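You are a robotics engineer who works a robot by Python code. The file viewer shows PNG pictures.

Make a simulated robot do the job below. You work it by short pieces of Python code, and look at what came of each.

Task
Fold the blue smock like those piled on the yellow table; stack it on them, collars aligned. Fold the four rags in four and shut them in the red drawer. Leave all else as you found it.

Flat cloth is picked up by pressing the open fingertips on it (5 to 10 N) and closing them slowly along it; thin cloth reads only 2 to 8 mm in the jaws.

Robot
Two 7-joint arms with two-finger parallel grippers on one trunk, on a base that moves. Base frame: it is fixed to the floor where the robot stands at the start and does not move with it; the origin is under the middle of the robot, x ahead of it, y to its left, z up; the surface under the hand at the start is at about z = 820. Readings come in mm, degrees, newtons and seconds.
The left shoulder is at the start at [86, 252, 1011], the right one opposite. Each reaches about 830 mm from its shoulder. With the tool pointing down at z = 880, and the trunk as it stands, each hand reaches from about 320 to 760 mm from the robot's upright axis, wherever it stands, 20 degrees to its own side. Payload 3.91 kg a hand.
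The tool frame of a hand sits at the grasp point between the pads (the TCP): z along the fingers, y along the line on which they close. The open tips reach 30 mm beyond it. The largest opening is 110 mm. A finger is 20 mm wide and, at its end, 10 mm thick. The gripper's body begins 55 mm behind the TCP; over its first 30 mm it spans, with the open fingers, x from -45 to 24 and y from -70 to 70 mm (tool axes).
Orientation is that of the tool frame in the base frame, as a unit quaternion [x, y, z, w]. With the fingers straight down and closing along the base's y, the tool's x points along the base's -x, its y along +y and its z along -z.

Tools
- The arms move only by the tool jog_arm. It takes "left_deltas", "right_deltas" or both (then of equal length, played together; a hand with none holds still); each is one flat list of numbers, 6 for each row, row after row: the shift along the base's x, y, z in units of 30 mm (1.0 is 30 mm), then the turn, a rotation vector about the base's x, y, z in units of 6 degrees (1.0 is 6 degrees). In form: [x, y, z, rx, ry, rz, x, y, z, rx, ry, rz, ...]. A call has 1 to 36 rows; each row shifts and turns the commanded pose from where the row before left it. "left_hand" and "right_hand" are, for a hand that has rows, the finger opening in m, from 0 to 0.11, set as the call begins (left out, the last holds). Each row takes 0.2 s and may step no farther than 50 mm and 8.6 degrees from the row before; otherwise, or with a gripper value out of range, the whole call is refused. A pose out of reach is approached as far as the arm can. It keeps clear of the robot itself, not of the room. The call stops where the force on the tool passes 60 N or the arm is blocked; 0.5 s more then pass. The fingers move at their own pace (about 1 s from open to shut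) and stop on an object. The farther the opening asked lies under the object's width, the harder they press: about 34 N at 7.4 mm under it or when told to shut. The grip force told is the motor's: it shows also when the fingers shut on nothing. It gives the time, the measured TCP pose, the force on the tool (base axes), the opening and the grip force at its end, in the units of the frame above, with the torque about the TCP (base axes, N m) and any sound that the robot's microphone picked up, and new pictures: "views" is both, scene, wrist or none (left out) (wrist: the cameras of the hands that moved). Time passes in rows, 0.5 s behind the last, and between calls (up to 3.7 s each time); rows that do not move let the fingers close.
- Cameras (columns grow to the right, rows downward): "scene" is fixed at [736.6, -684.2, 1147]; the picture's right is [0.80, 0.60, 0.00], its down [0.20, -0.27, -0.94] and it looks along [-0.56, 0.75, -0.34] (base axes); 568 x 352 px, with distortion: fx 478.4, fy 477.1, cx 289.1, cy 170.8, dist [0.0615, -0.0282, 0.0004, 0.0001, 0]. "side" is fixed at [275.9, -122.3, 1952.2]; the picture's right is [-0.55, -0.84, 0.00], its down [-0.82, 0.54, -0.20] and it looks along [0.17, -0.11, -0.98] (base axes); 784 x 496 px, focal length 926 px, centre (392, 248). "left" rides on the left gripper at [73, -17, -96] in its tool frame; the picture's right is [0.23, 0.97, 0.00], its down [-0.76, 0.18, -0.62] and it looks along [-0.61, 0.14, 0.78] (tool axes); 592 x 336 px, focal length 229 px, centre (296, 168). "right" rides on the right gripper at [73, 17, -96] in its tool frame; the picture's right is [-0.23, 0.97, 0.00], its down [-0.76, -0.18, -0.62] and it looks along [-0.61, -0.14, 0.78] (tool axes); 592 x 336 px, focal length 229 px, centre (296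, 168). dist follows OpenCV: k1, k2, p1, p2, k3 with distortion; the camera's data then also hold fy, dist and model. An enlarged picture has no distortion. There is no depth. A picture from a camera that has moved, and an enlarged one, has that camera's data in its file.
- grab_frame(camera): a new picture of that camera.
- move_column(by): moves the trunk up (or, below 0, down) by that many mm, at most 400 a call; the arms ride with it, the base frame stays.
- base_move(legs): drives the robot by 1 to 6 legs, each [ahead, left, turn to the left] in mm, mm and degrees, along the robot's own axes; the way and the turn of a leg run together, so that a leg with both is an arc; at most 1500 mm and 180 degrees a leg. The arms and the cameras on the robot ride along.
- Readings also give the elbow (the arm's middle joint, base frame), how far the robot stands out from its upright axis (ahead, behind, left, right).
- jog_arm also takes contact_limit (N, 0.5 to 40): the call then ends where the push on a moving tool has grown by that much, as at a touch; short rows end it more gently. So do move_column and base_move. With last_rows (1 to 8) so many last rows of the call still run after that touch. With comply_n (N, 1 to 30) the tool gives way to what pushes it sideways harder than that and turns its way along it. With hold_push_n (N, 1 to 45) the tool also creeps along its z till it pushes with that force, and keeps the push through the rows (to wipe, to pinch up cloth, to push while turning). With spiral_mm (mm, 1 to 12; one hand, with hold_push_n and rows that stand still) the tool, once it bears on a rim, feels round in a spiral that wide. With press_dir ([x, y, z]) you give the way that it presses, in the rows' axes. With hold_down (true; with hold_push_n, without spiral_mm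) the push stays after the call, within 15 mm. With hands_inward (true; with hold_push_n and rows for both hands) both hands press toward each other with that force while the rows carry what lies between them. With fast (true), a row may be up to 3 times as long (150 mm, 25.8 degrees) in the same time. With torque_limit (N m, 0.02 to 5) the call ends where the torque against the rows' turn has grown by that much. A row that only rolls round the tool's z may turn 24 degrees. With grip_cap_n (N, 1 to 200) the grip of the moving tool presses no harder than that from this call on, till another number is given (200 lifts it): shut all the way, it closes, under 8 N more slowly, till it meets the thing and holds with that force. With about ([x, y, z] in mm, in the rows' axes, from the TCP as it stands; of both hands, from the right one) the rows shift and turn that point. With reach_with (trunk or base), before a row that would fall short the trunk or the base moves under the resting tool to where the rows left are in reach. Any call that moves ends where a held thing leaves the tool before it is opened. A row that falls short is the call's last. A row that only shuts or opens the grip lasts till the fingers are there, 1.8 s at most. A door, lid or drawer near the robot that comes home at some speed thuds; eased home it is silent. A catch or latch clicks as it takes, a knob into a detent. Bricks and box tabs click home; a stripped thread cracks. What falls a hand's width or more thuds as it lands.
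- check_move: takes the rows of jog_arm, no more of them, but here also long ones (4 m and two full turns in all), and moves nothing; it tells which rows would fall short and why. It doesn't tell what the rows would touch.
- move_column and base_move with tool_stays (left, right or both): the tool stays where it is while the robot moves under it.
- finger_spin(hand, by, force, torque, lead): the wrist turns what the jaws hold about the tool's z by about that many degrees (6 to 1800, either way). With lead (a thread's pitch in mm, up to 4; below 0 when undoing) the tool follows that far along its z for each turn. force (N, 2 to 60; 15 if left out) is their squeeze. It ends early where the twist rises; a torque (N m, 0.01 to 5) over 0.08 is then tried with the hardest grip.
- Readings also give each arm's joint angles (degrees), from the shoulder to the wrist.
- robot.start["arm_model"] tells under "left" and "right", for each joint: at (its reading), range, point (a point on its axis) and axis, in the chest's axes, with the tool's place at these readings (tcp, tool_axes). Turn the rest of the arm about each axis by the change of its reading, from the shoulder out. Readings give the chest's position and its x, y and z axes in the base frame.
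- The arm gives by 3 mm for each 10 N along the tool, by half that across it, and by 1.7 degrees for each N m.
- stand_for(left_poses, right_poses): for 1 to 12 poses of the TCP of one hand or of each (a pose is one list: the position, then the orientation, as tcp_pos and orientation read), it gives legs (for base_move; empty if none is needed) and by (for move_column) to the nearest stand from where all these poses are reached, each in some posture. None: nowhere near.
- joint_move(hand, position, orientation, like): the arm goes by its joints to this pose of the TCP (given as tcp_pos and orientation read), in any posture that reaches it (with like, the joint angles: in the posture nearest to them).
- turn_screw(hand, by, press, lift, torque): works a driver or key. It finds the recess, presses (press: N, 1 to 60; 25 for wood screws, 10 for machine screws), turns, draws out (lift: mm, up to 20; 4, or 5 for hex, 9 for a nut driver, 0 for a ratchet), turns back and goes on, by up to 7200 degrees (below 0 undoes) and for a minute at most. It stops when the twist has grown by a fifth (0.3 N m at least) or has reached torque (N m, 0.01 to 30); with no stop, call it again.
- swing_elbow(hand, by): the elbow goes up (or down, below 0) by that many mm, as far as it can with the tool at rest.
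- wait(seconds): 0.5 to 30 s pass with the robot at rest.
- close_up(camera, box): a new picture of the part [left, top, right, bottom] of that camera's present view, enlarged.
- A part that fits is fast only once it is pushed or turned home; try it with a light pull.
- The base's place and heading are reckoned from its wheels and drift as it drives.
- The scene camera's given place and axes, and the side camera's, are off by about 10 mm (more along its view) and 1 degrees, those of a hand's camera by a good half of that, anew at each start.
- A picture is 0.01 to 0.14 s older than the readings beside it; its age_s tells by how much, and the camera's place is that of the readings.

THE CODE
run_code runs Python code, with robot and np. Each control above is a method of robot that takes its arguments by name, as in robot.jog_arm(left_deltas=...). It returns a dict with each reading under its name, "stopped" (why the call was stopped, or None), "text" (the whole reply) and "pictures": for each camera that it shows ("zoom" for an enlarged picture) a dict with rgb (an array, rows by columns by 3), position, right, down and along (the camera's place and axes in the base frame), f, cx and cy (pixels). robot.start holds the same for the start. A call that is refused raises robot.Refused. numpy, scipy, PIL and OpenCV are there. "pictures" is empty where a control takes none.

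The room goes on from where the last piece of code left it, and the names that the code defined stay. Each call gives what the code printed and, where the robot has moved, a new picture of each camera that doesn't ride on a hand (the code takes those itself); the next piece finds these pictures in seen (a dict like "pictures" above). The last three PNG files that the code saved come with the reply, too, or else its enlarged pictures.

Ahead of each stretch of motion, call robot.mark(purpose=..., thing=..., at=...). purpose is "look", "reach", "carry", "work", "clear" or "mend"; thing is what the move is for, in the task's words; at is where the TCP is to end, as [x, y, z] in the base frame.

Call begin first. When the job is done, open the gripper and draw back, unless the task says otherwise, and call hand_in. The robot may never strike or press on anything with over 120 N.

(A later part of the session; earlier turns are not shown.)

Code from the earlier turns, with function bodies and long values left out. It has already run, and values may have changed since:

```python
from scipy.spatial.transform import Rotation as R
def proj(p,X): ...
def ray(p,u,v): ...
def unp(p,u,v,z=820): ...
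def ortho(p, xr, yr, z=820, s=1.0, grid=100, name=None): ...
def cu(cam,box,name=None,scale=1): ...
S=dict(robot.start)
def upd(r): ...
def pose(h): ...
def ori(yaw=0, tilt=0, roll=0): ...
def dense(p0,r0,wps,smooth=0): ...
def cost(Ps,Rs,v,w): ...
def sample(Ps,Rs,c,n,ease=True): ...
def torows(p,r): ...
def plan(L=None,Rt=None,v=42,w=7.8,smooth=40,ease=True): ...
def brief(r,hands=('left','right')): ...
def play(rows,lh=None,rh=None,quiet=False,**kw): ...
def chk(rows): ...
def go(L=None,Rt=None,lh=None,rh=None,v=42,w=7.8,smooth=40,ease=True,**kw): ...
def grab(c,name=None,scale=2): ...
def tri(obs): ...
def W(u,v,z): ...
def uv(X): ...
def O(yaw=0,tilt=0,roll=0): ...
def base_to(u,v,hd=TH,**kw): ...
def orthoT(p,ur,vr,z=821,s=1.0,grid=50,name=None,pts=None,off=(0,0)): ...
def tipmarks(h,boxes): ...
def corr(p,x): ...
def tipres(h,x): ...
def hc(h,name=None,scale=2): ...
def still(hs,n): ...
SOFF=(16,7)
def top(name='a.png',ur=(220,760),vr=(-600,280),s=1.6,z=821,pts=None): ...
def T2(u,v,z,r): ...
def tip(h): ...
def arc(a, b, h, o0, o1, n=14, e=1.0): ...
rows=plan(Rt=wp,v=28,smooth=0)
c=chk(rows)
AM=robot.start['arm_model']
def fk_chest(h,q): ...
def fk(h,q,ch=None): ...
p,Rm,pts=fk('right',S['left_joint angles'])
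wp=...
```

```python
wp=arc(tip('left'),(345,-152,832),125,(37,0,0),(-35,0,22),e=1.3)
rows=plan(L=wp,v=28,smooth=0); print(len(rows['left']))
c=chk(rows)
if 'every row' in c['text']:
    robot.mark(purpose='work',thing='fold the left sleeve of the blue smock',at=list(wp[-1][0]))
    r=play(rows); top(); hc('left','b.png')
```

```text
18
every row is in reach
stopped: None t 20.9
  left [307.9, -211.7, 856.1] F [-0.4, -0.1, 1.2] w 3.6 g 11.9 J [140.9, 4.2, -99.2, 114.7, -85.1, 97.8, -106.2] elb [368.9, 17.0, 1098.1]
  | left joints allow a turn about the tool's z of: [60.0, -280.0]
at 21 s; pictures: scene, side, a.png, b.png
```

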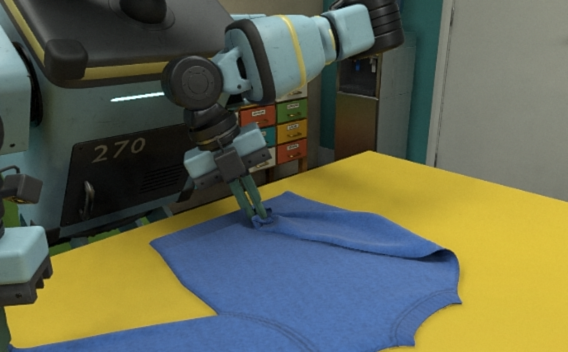

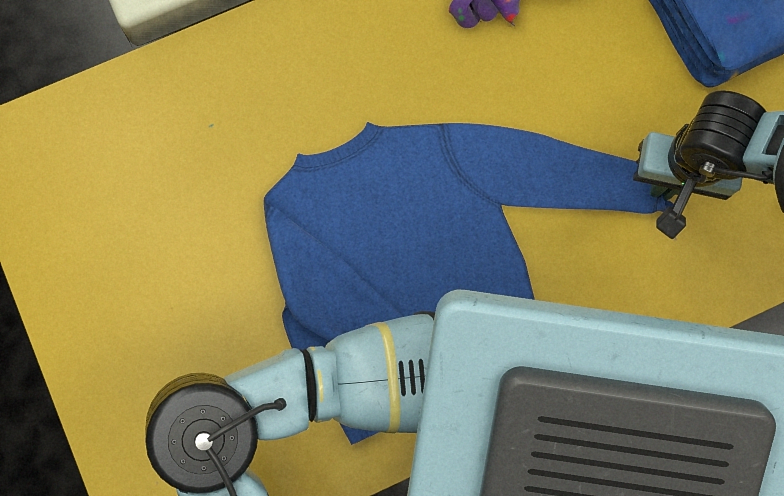

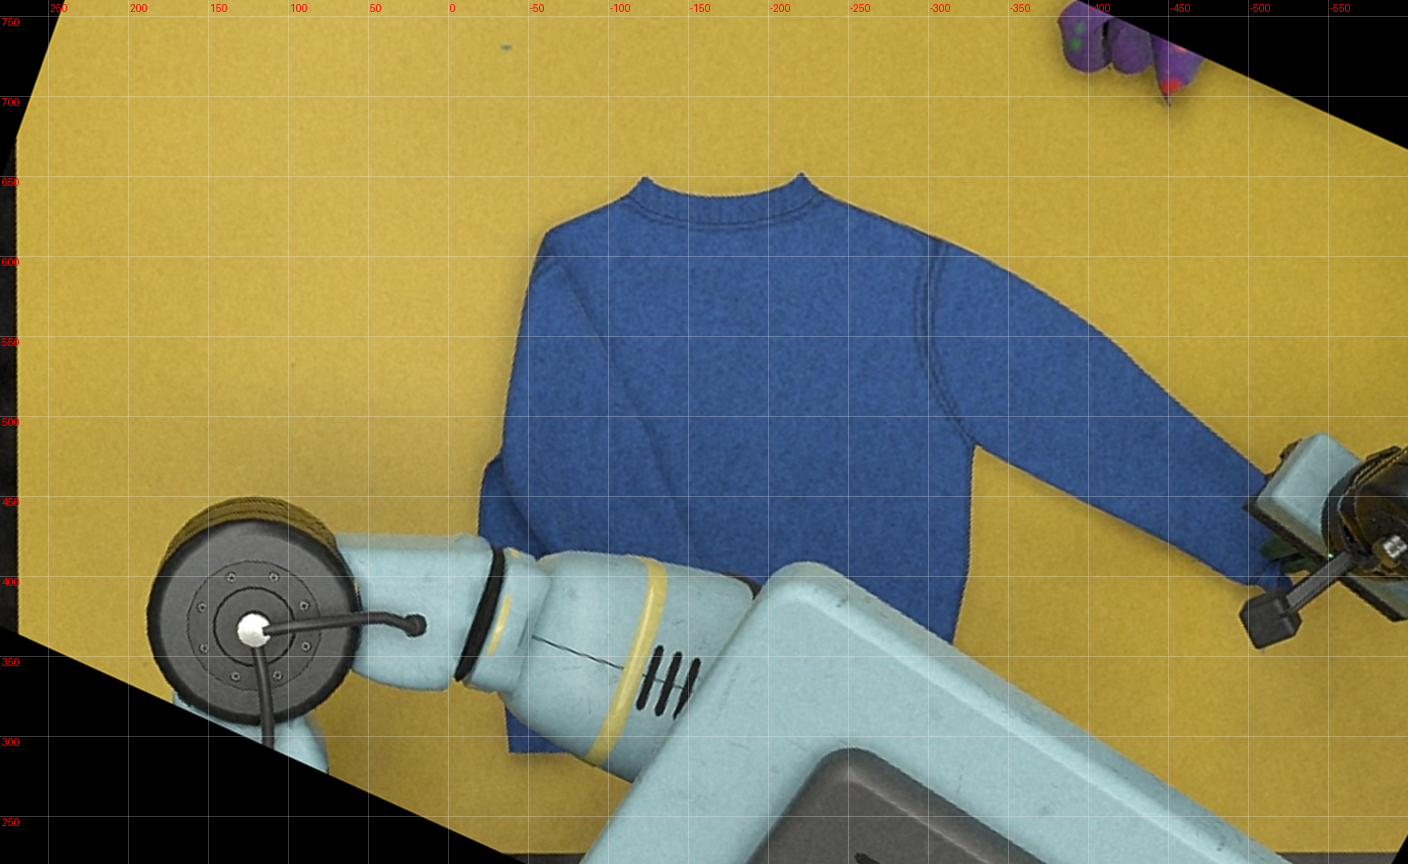

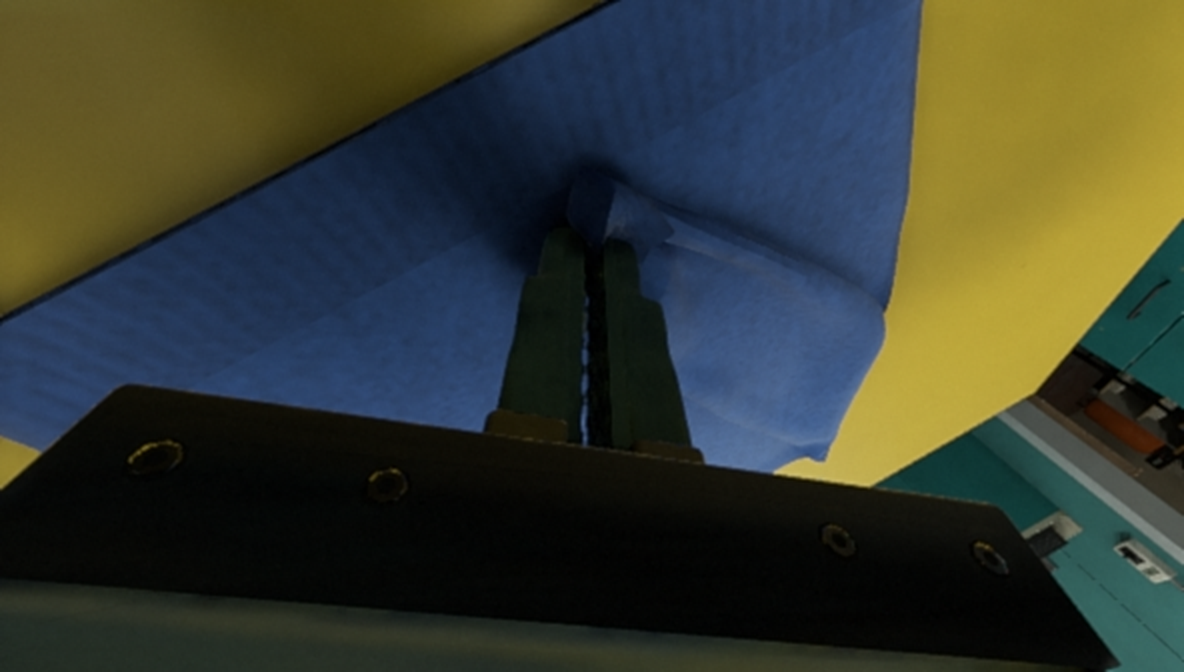

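```python
robot.mark(purpose='clear',thing='left sleeve of the blue smock',at=list(W(420,40,950)))
r=go(L=[T2(340,-160,838,O(-35,0,22))],lh=20,v=5,smooth=0,ease=False)
r=go(L=[T2(335,-168,890,O(-30,0,15)),(W(400,-40,960),O(0)),(W(420,40,950),O(10))],lh=40,smooth=60)
top(); cu('scene',[120,150,500,352],'b.png',2.5);
```

```text
stopped: None t 21.9
  left [304.2, -218.8, 865.7] F [-0.2, 0.0, 0.2] w 19.6 g 0.1 J [141.4, 3.3, -97.8, 113.5, -83.5, 98.5, -107.0] elb [367.0, 11.3, 1102.0]
  | left joints allow a turn about the tool's z of: [60.0, -280.0]
stopped: None t 24.2
  left [420.8, -26.0, 950.3] F [-0.3, -0.2, 0.1] w 39.6 g 0.2 J [142.6, 47.9, -88.6, 112.9, -73.5, 98.6, -103.5] elb [318.0, 259.0, 1086.1]
  | left joints allow a turn about the tool's z of: [70.0, -280.0]
at 24 s; pictures: scene, side, a.png, b.png
```

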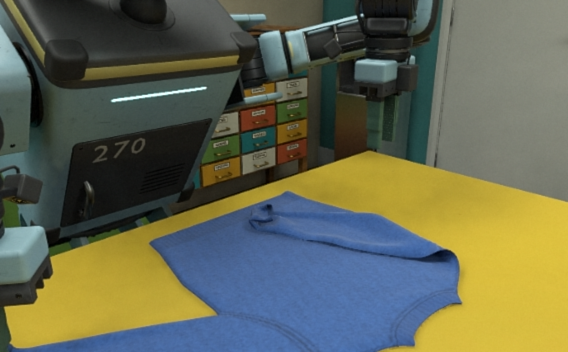

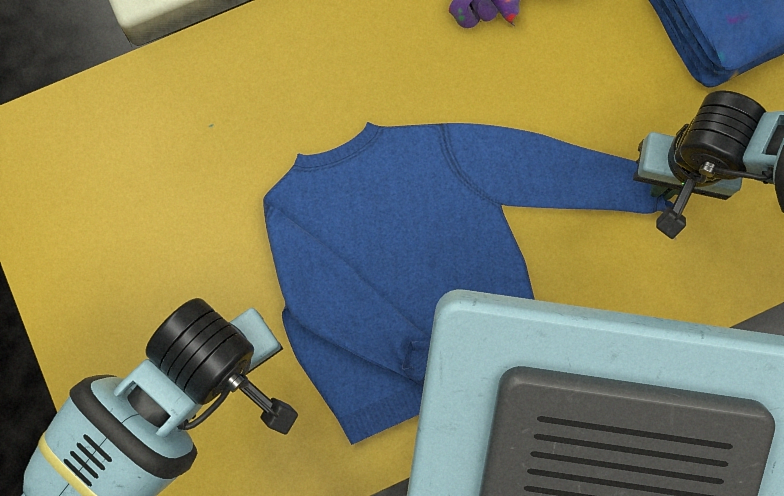

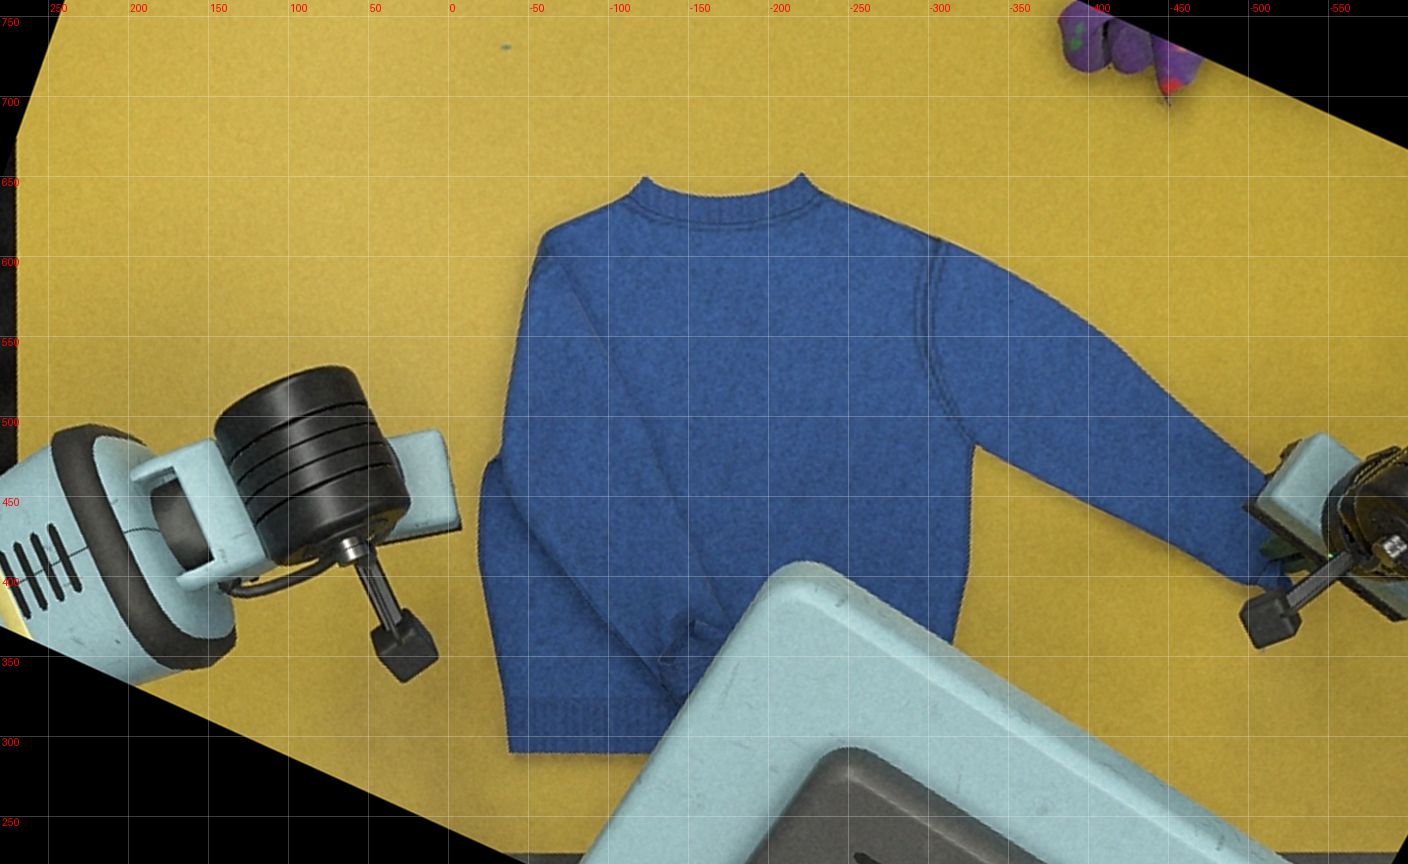

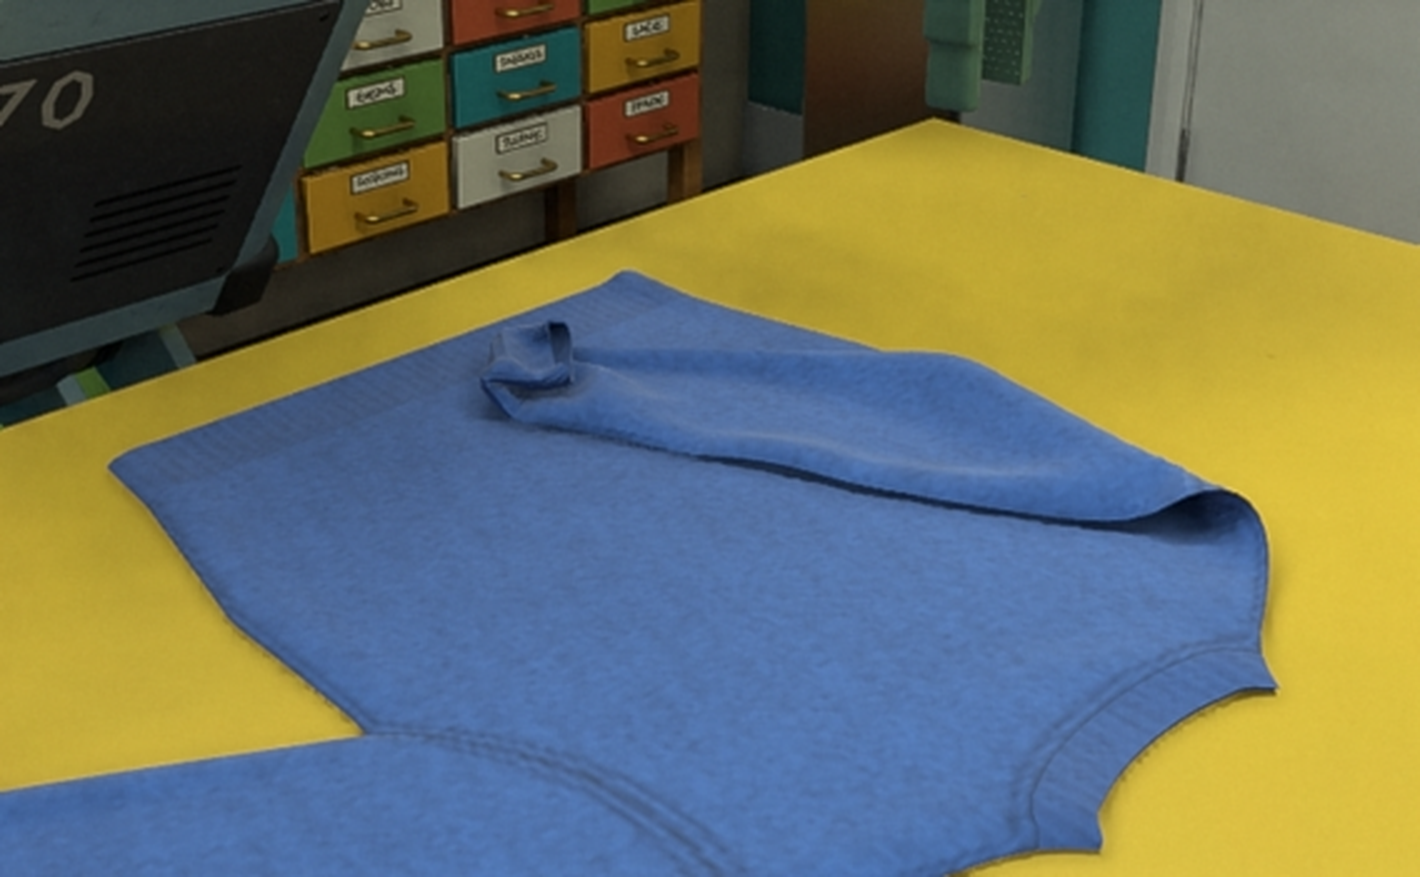

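```python
cu('scene',[225,180,320,239],'a.png',2); cu('side',[360,310,490,400],'b.png',1.2); hc('left','c.png');
```

```text
at 24 s; pictures: a.png, b.png, c.png
```

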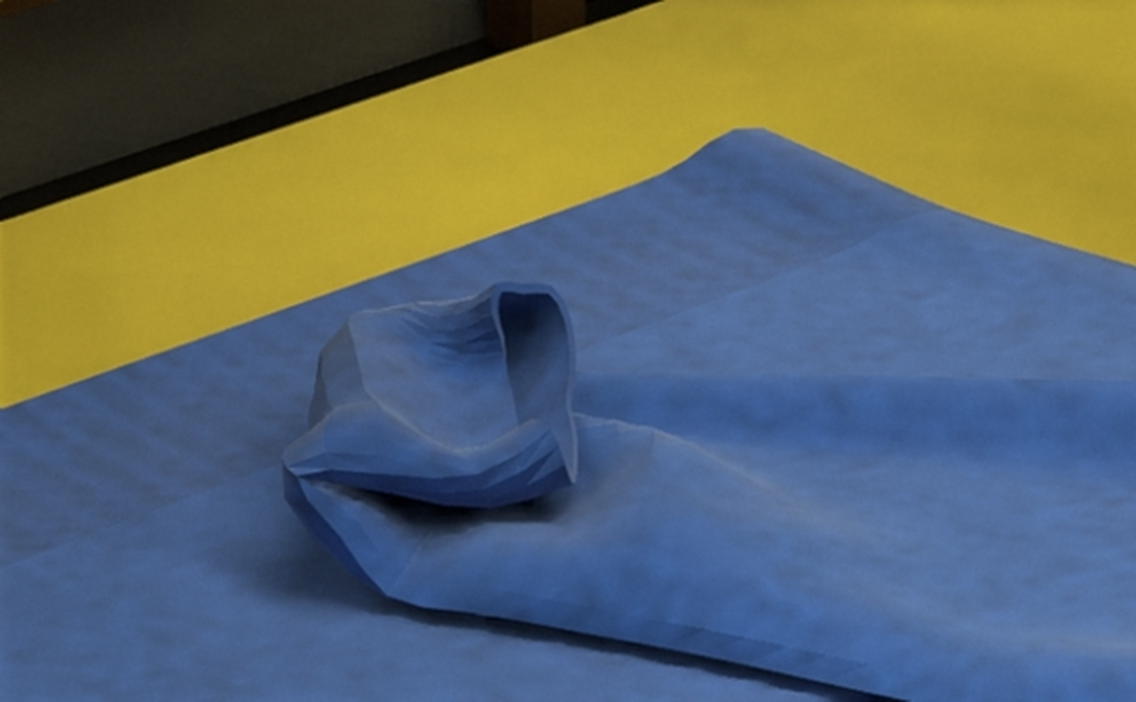

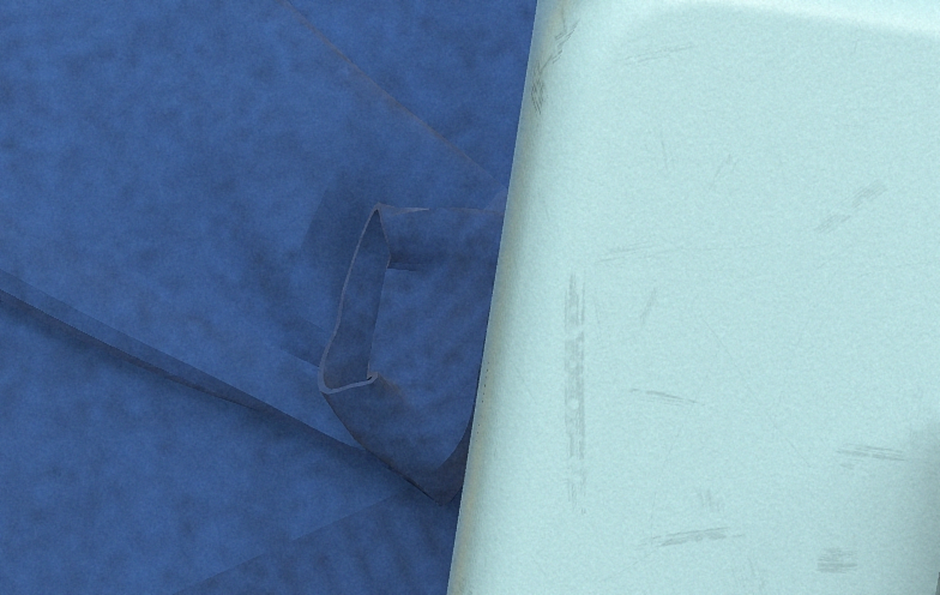

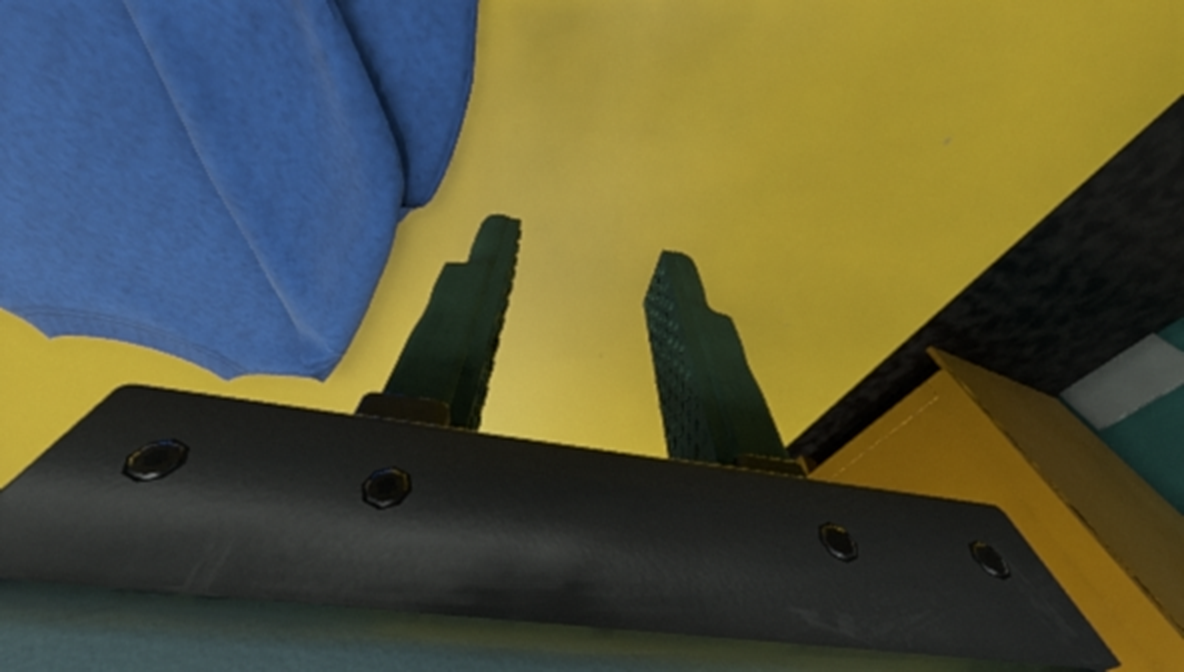

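```python
wp=[T2(345,-158,880,O(50)),T2(345,-158,830,O(50)),T2(355,-200,875,O(58)),T2(375,-295,880,O(70)),T2(335,-175,840,O(60))]
rows=plan(L=wp,v=45); print(len(rows['left'])); chk(rows)
rows=plan(L=[T2(345,-158,890,O(50))],smooth=0)
robot.mark(purpose='reach',thing='left cuff of the blue smock',at=list(W(345,-158,860)))
r=go(L=[T2(352,-140,905,O(45)),T2(345,-158,880,O(50))],lh=62)
p=hc('left','a.png'); orthoT(p,(280,430),(-260,-60),z=838,s=5,grid=25,name='b.png')
```

```text
13
every row is in reach
stopped: None t 26.0
  left [315.7, -210.8, 909.2] F [-0.1, -0.2, 0.1] w 61.6 g 0.1 J [145.2, 17.1, -94.0, 114.2, -71.8, 84.3, -33.8] elb [365.9, 91.7, 1121.0]
  | left joints allow a turn about the tool's z of: [140.0, -220.0]
at 26 s; pictures: scene, side, a.png, b.png
```

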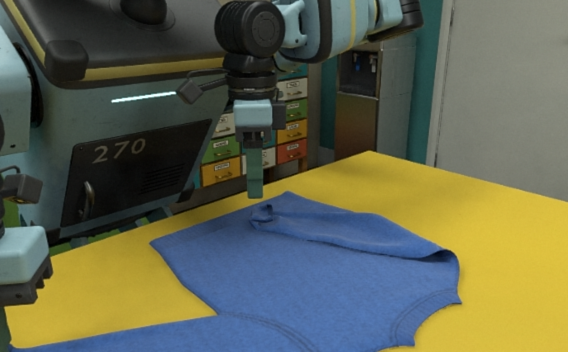

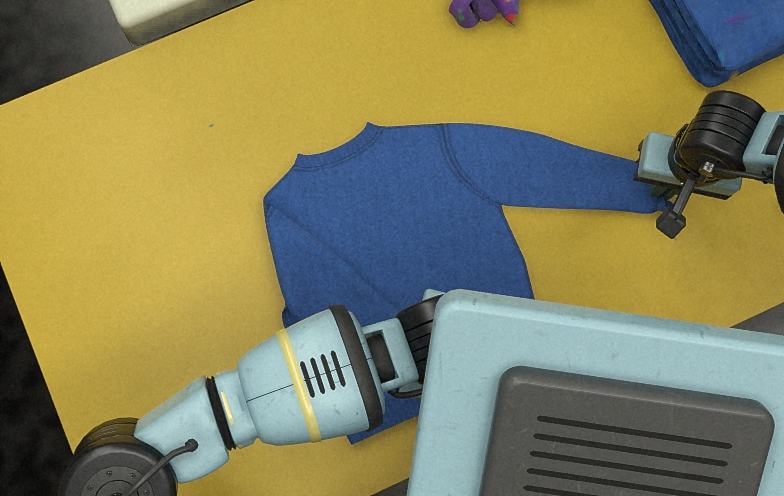

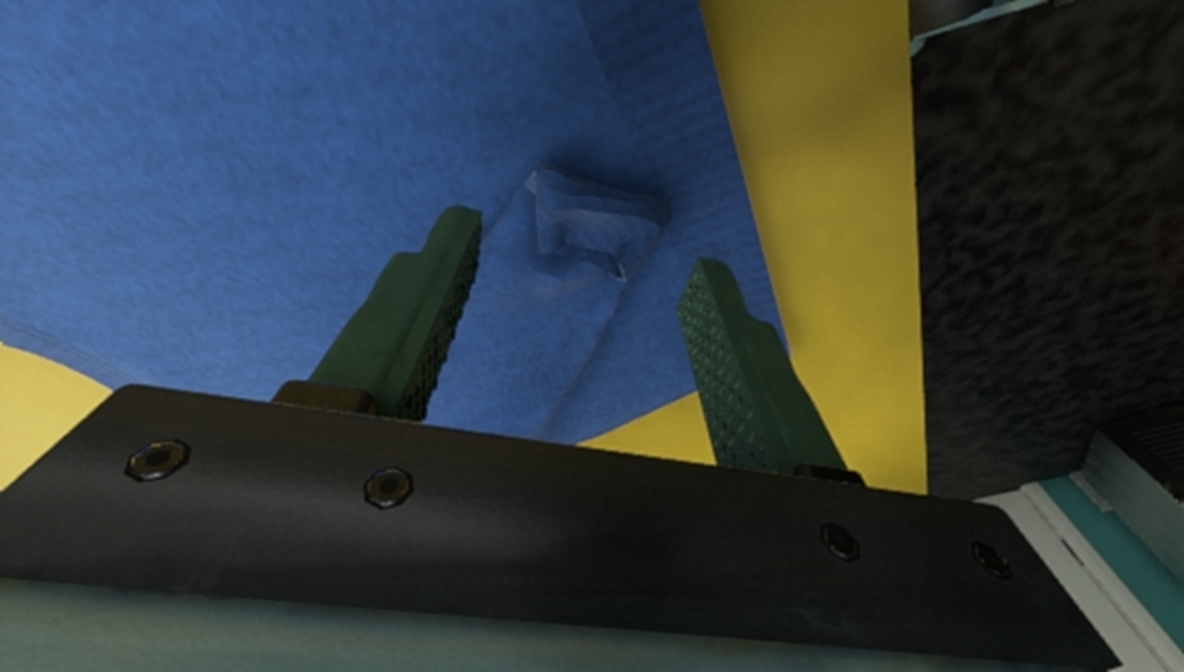

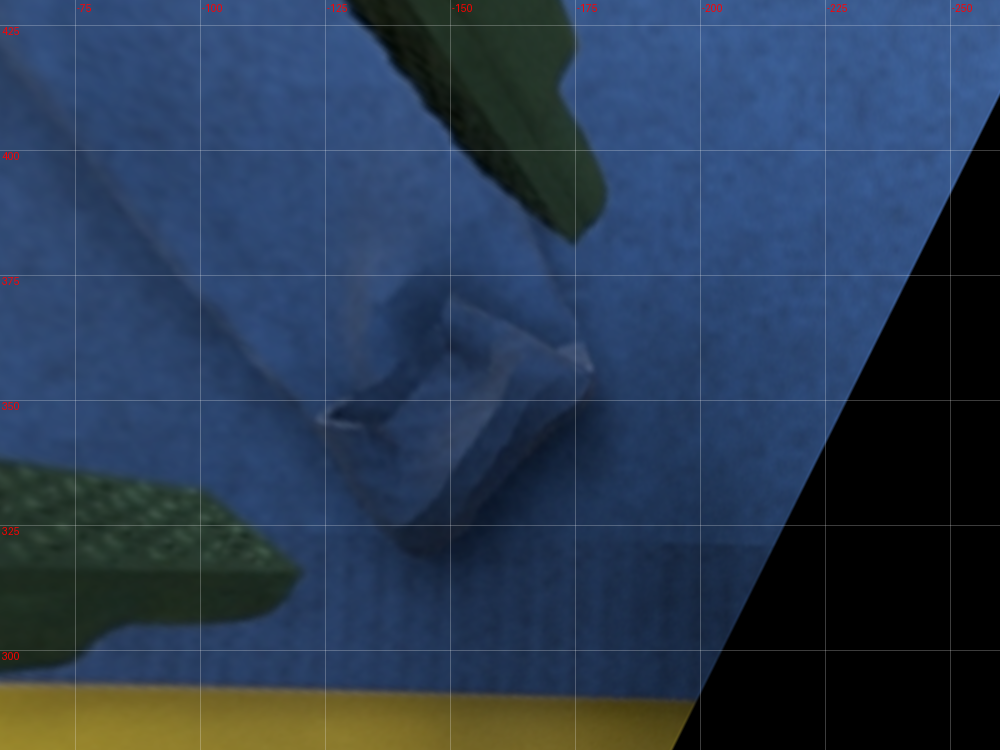

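```python
r=go(L=[T2(349,-149,831,O(48))],v=25)
r=play(still(['left'],1),lh=0)
robot.mark(purpose='work',thing='fold the left side of the blue smock',at=list(W(375,-275,910)))
r=go(L=[T2(354,-175,868,O(52)),T2(376,-275,878,O(66))],v=20)
top(); hc('left','b.png');
```

```text
stopped: None t 27.4
  left [321.8, -202.0, 861.7] F [-0.1, -0.3, 0.2] w 61.6 g 0.2 J [141.4, 18.4, -98.6, 116.4, -77.6, 80.3, -35.9] elb [372.9, 99.1, 1096.8]
  | left joints allow a turn about the tool's z of: [130.0, -220.0]
stopped: None t 28.6
  left [321.5, -201.8, 861.7] F [-0.1, -0.2, 0.5] w 6.0 g 21.4 J [141.3, 18.4, -98.5, 116.5, -77.6, 80.3, -35.8] elb [372.9, 99.1, 1096.8]
  | left joints allow a turn about the tool's z of: [130.0, -220.0]
stopped: None t 31.5
  left [328.9, -330.5, 907.9] F [0.1, 0.0, -0.1] w 5.9 g 21.2 J [144.7, -3.0, -95.2, 89.2, -70.4, 84.4, -23.6] elb [352.0, -24.0, 1117.8]
  | left joints allow a turn about the tool's z of: [150.0, -180.0]
at 31 s; pictures: scene, side, a.png, b.png
```

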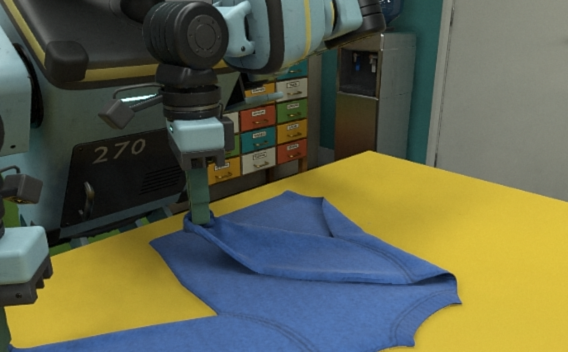

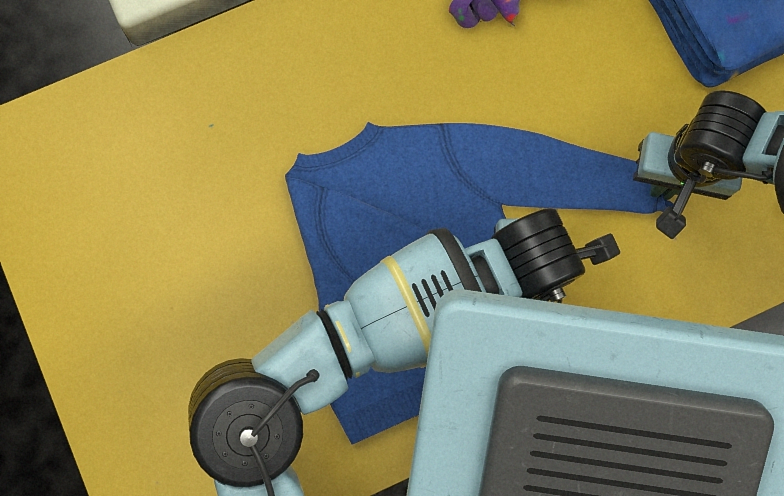

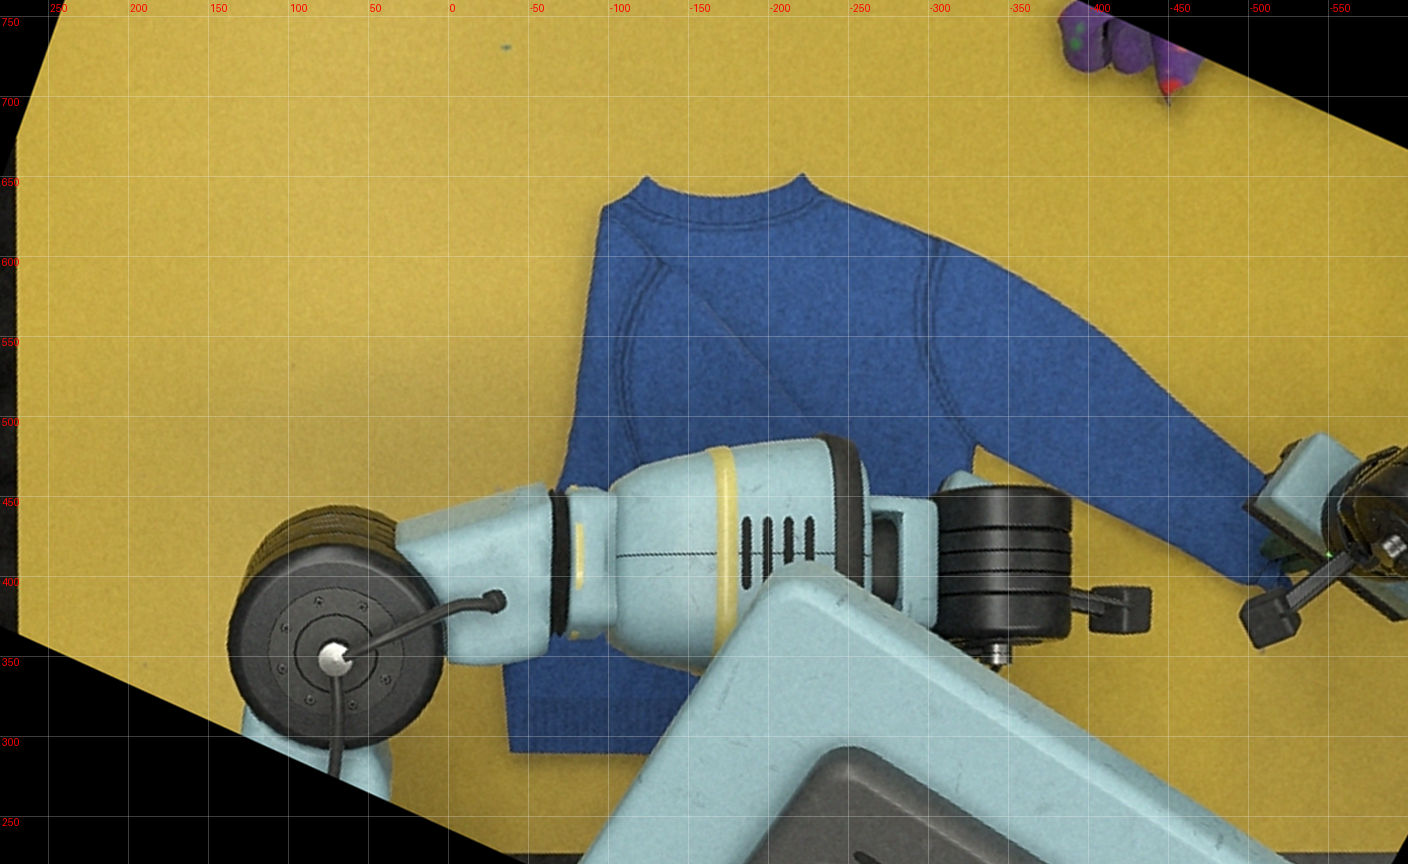

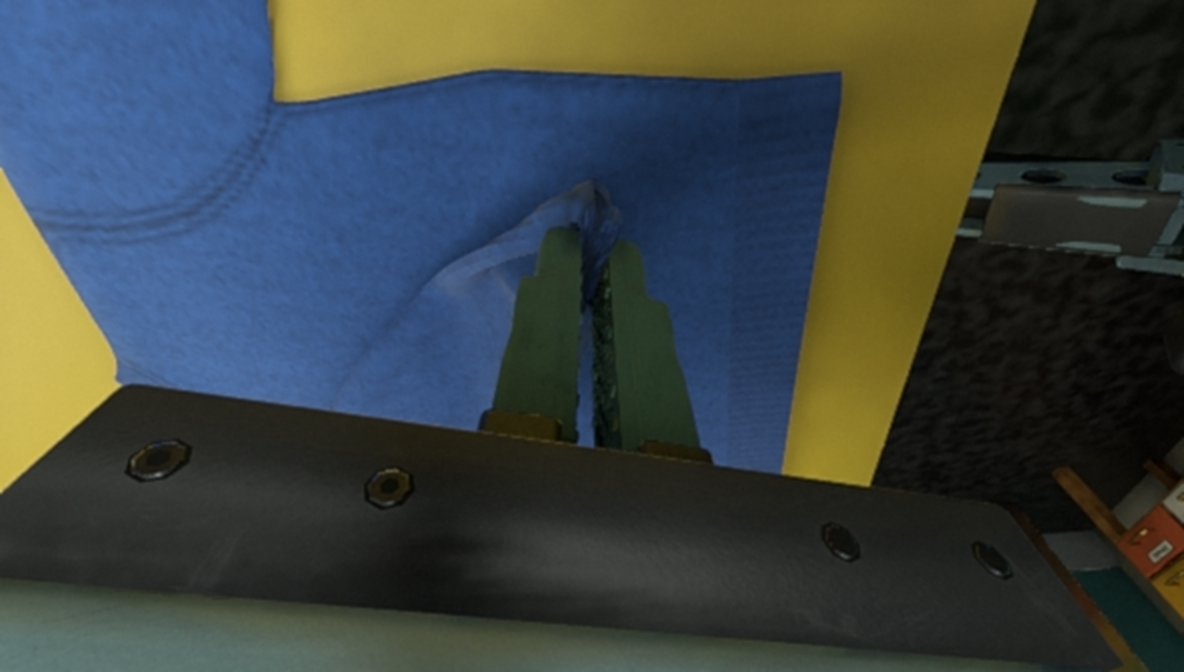

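```python
wp=[T2(402,-305,874,O(70)),T2(392,-285,885,O(72)),T2(362,-215,878,O(85)),T2(342,-165,846,O(98)),T2(338,-155,834,O(100))]
rows=plan(L=wp,v=20,smooth=16); c=chk(rows)
if 'every row' in c['text']:
    r=play(rows); hc('left','b.png'); top()
```

```text
every row is in reach
stopped: None t 34.1
  left [310.0, -205.8, 864.7] F [0.0, -0.5, 0.7] w 5.8 g 20.5 J [146.6, 16.5, -102.9, 117.5, -74.1, 75.1, 16.9] elb [364.8, 89.0, 1125.0]
  | left joints allow a turn about the tool's z of: [190.0, -160.0]
at 34 s; pictures: scene, side, b.png, a.png
```

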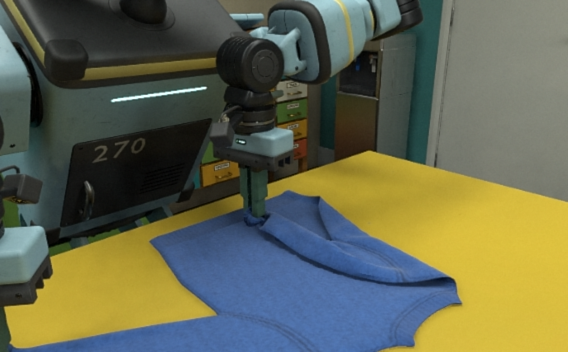

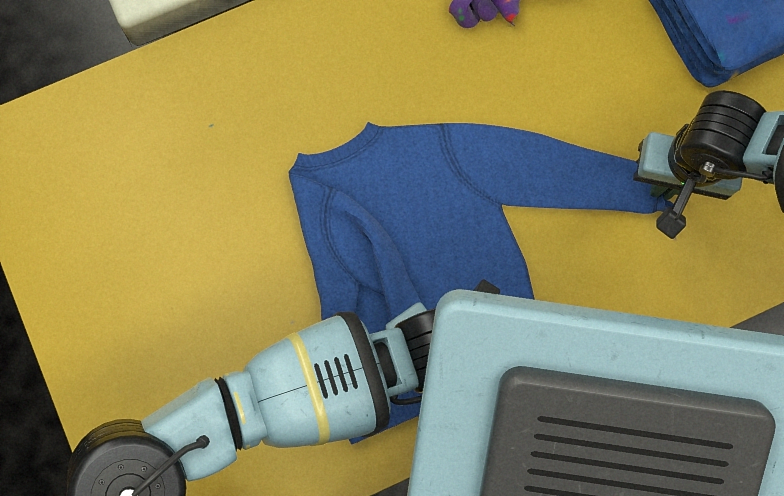

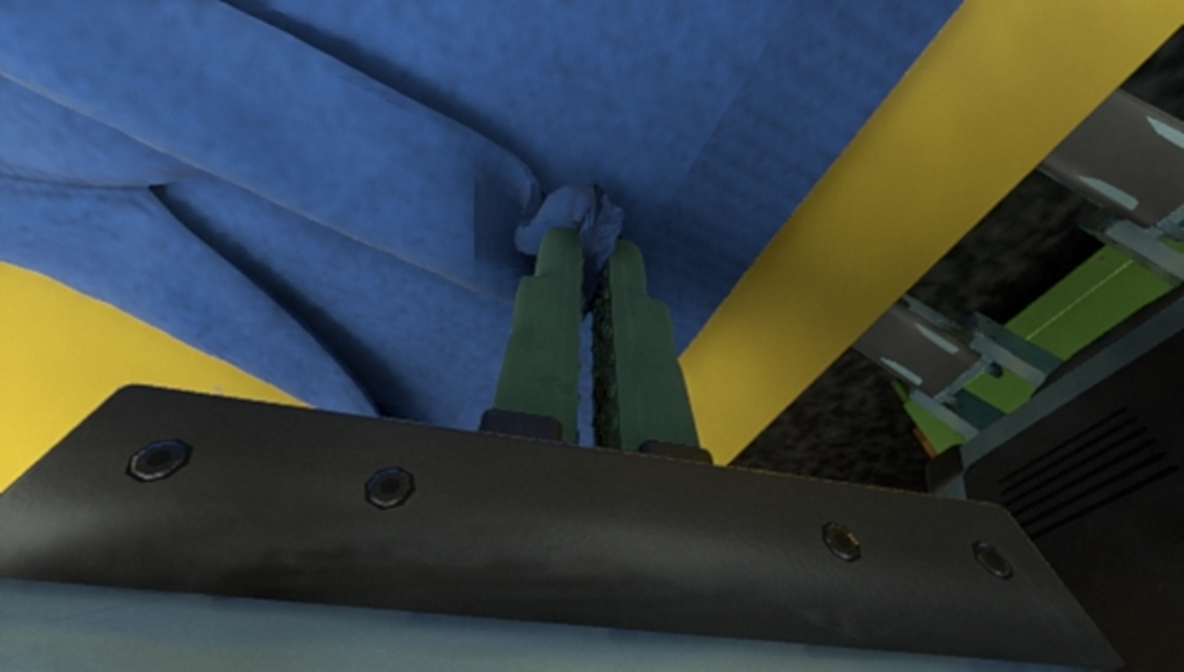

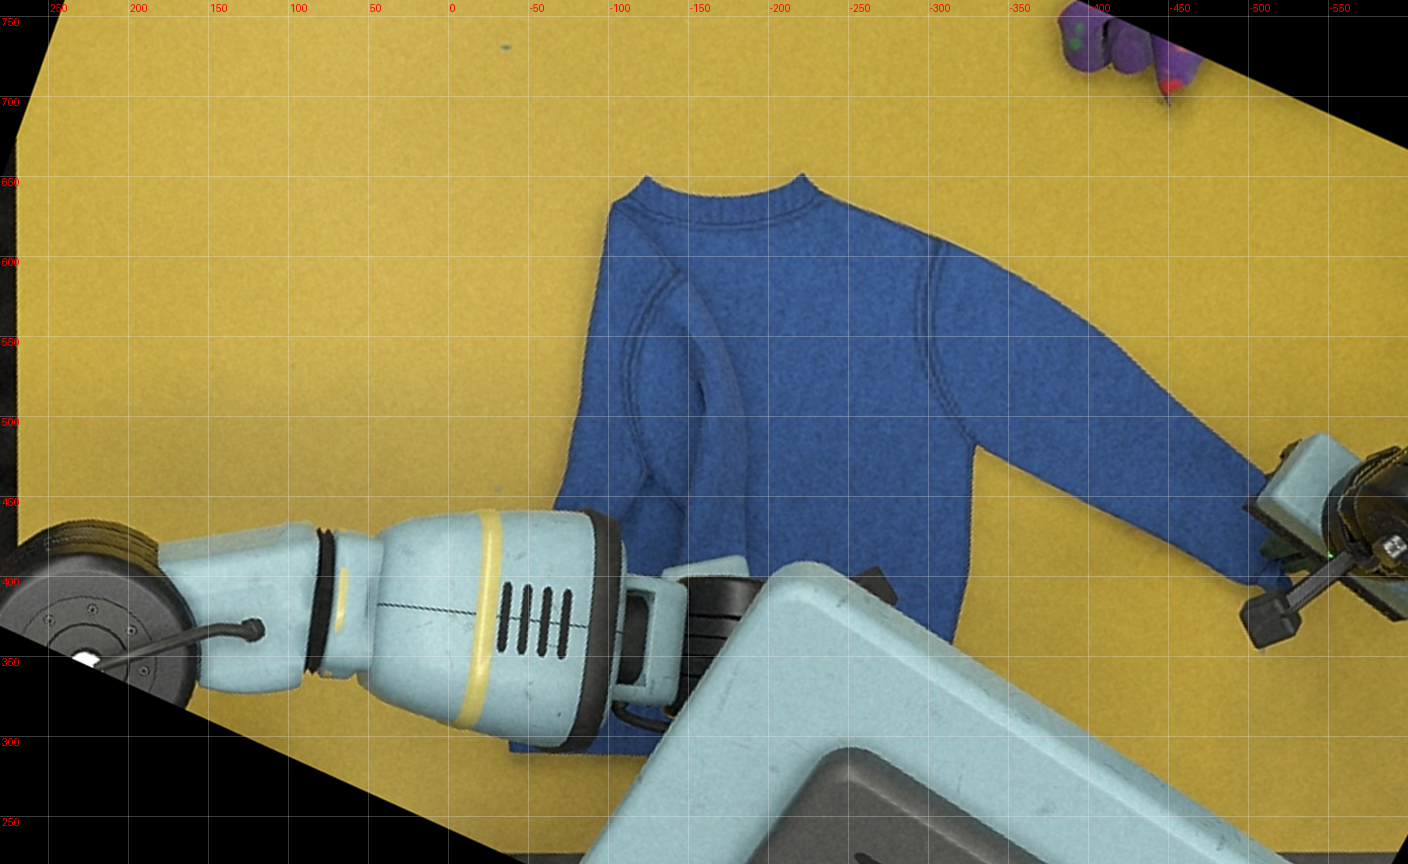

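```python
robot.mark(purpose='reach',thing='left hem corner of the blue smock',at=list(W(312,-56,900)))
r=go(L=[T2(337,-155,838,O(100))],lh=30,v=3,smooth=0,ease=False)
r=go(L=[T2(335,-155,880,O(95)),T2(312,-56,880,O(0))],smooth=30)
p=hc('left','b.png'); orthoT(p,(260,520),(-260,40),z=823,s=4,grid=25,name='c.png')
cu('scene',[200,170,480,344],'a.png',2.5);
for ro in(35,45,55):
    chk(plan(L=[T2(312,-56,825,O(0)),T2(312,-115,840,O(0,0,ro))]))
```

```text
stopped: None t 35.0
  left [308.6, -206.2, 867.0] F [0.0, -0.4, 0.3] w 29.8 g 0.0 J [146.8, 16.4, -102.6, 117.6, -73.8, 75.3, 17.0] elb [364.0, 89.1, 1127.0]
  | left joints allow a turn about the tool's z of: [190.0, -160.0]
stopped: None t 38.4
  left [298.3, -103.0, 910.1] F [-0.2, -0.3, 0.2] w 29.8 g 0.1 J [141.5, 36.7, -88.4, 131.7, -72.4, 89.4, -84.6] elb [349.1, 201.9, 1092.0]
  | left joints allow a turn about the tool's z of: [90.0, -260.0]
every row is in reach
every row is in reach
left hand would fall short: row 10 (row 10: the arm would meet the robot's body; short by 5.0 mm and 4.0 degrees; the last pose is in reach with the trunk moved by 100.0 mm; with reach_with the robot looks for a place from which the rows are in reach)
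at 38 s; pictures: scene, side, b.png, c.png, a.png
```

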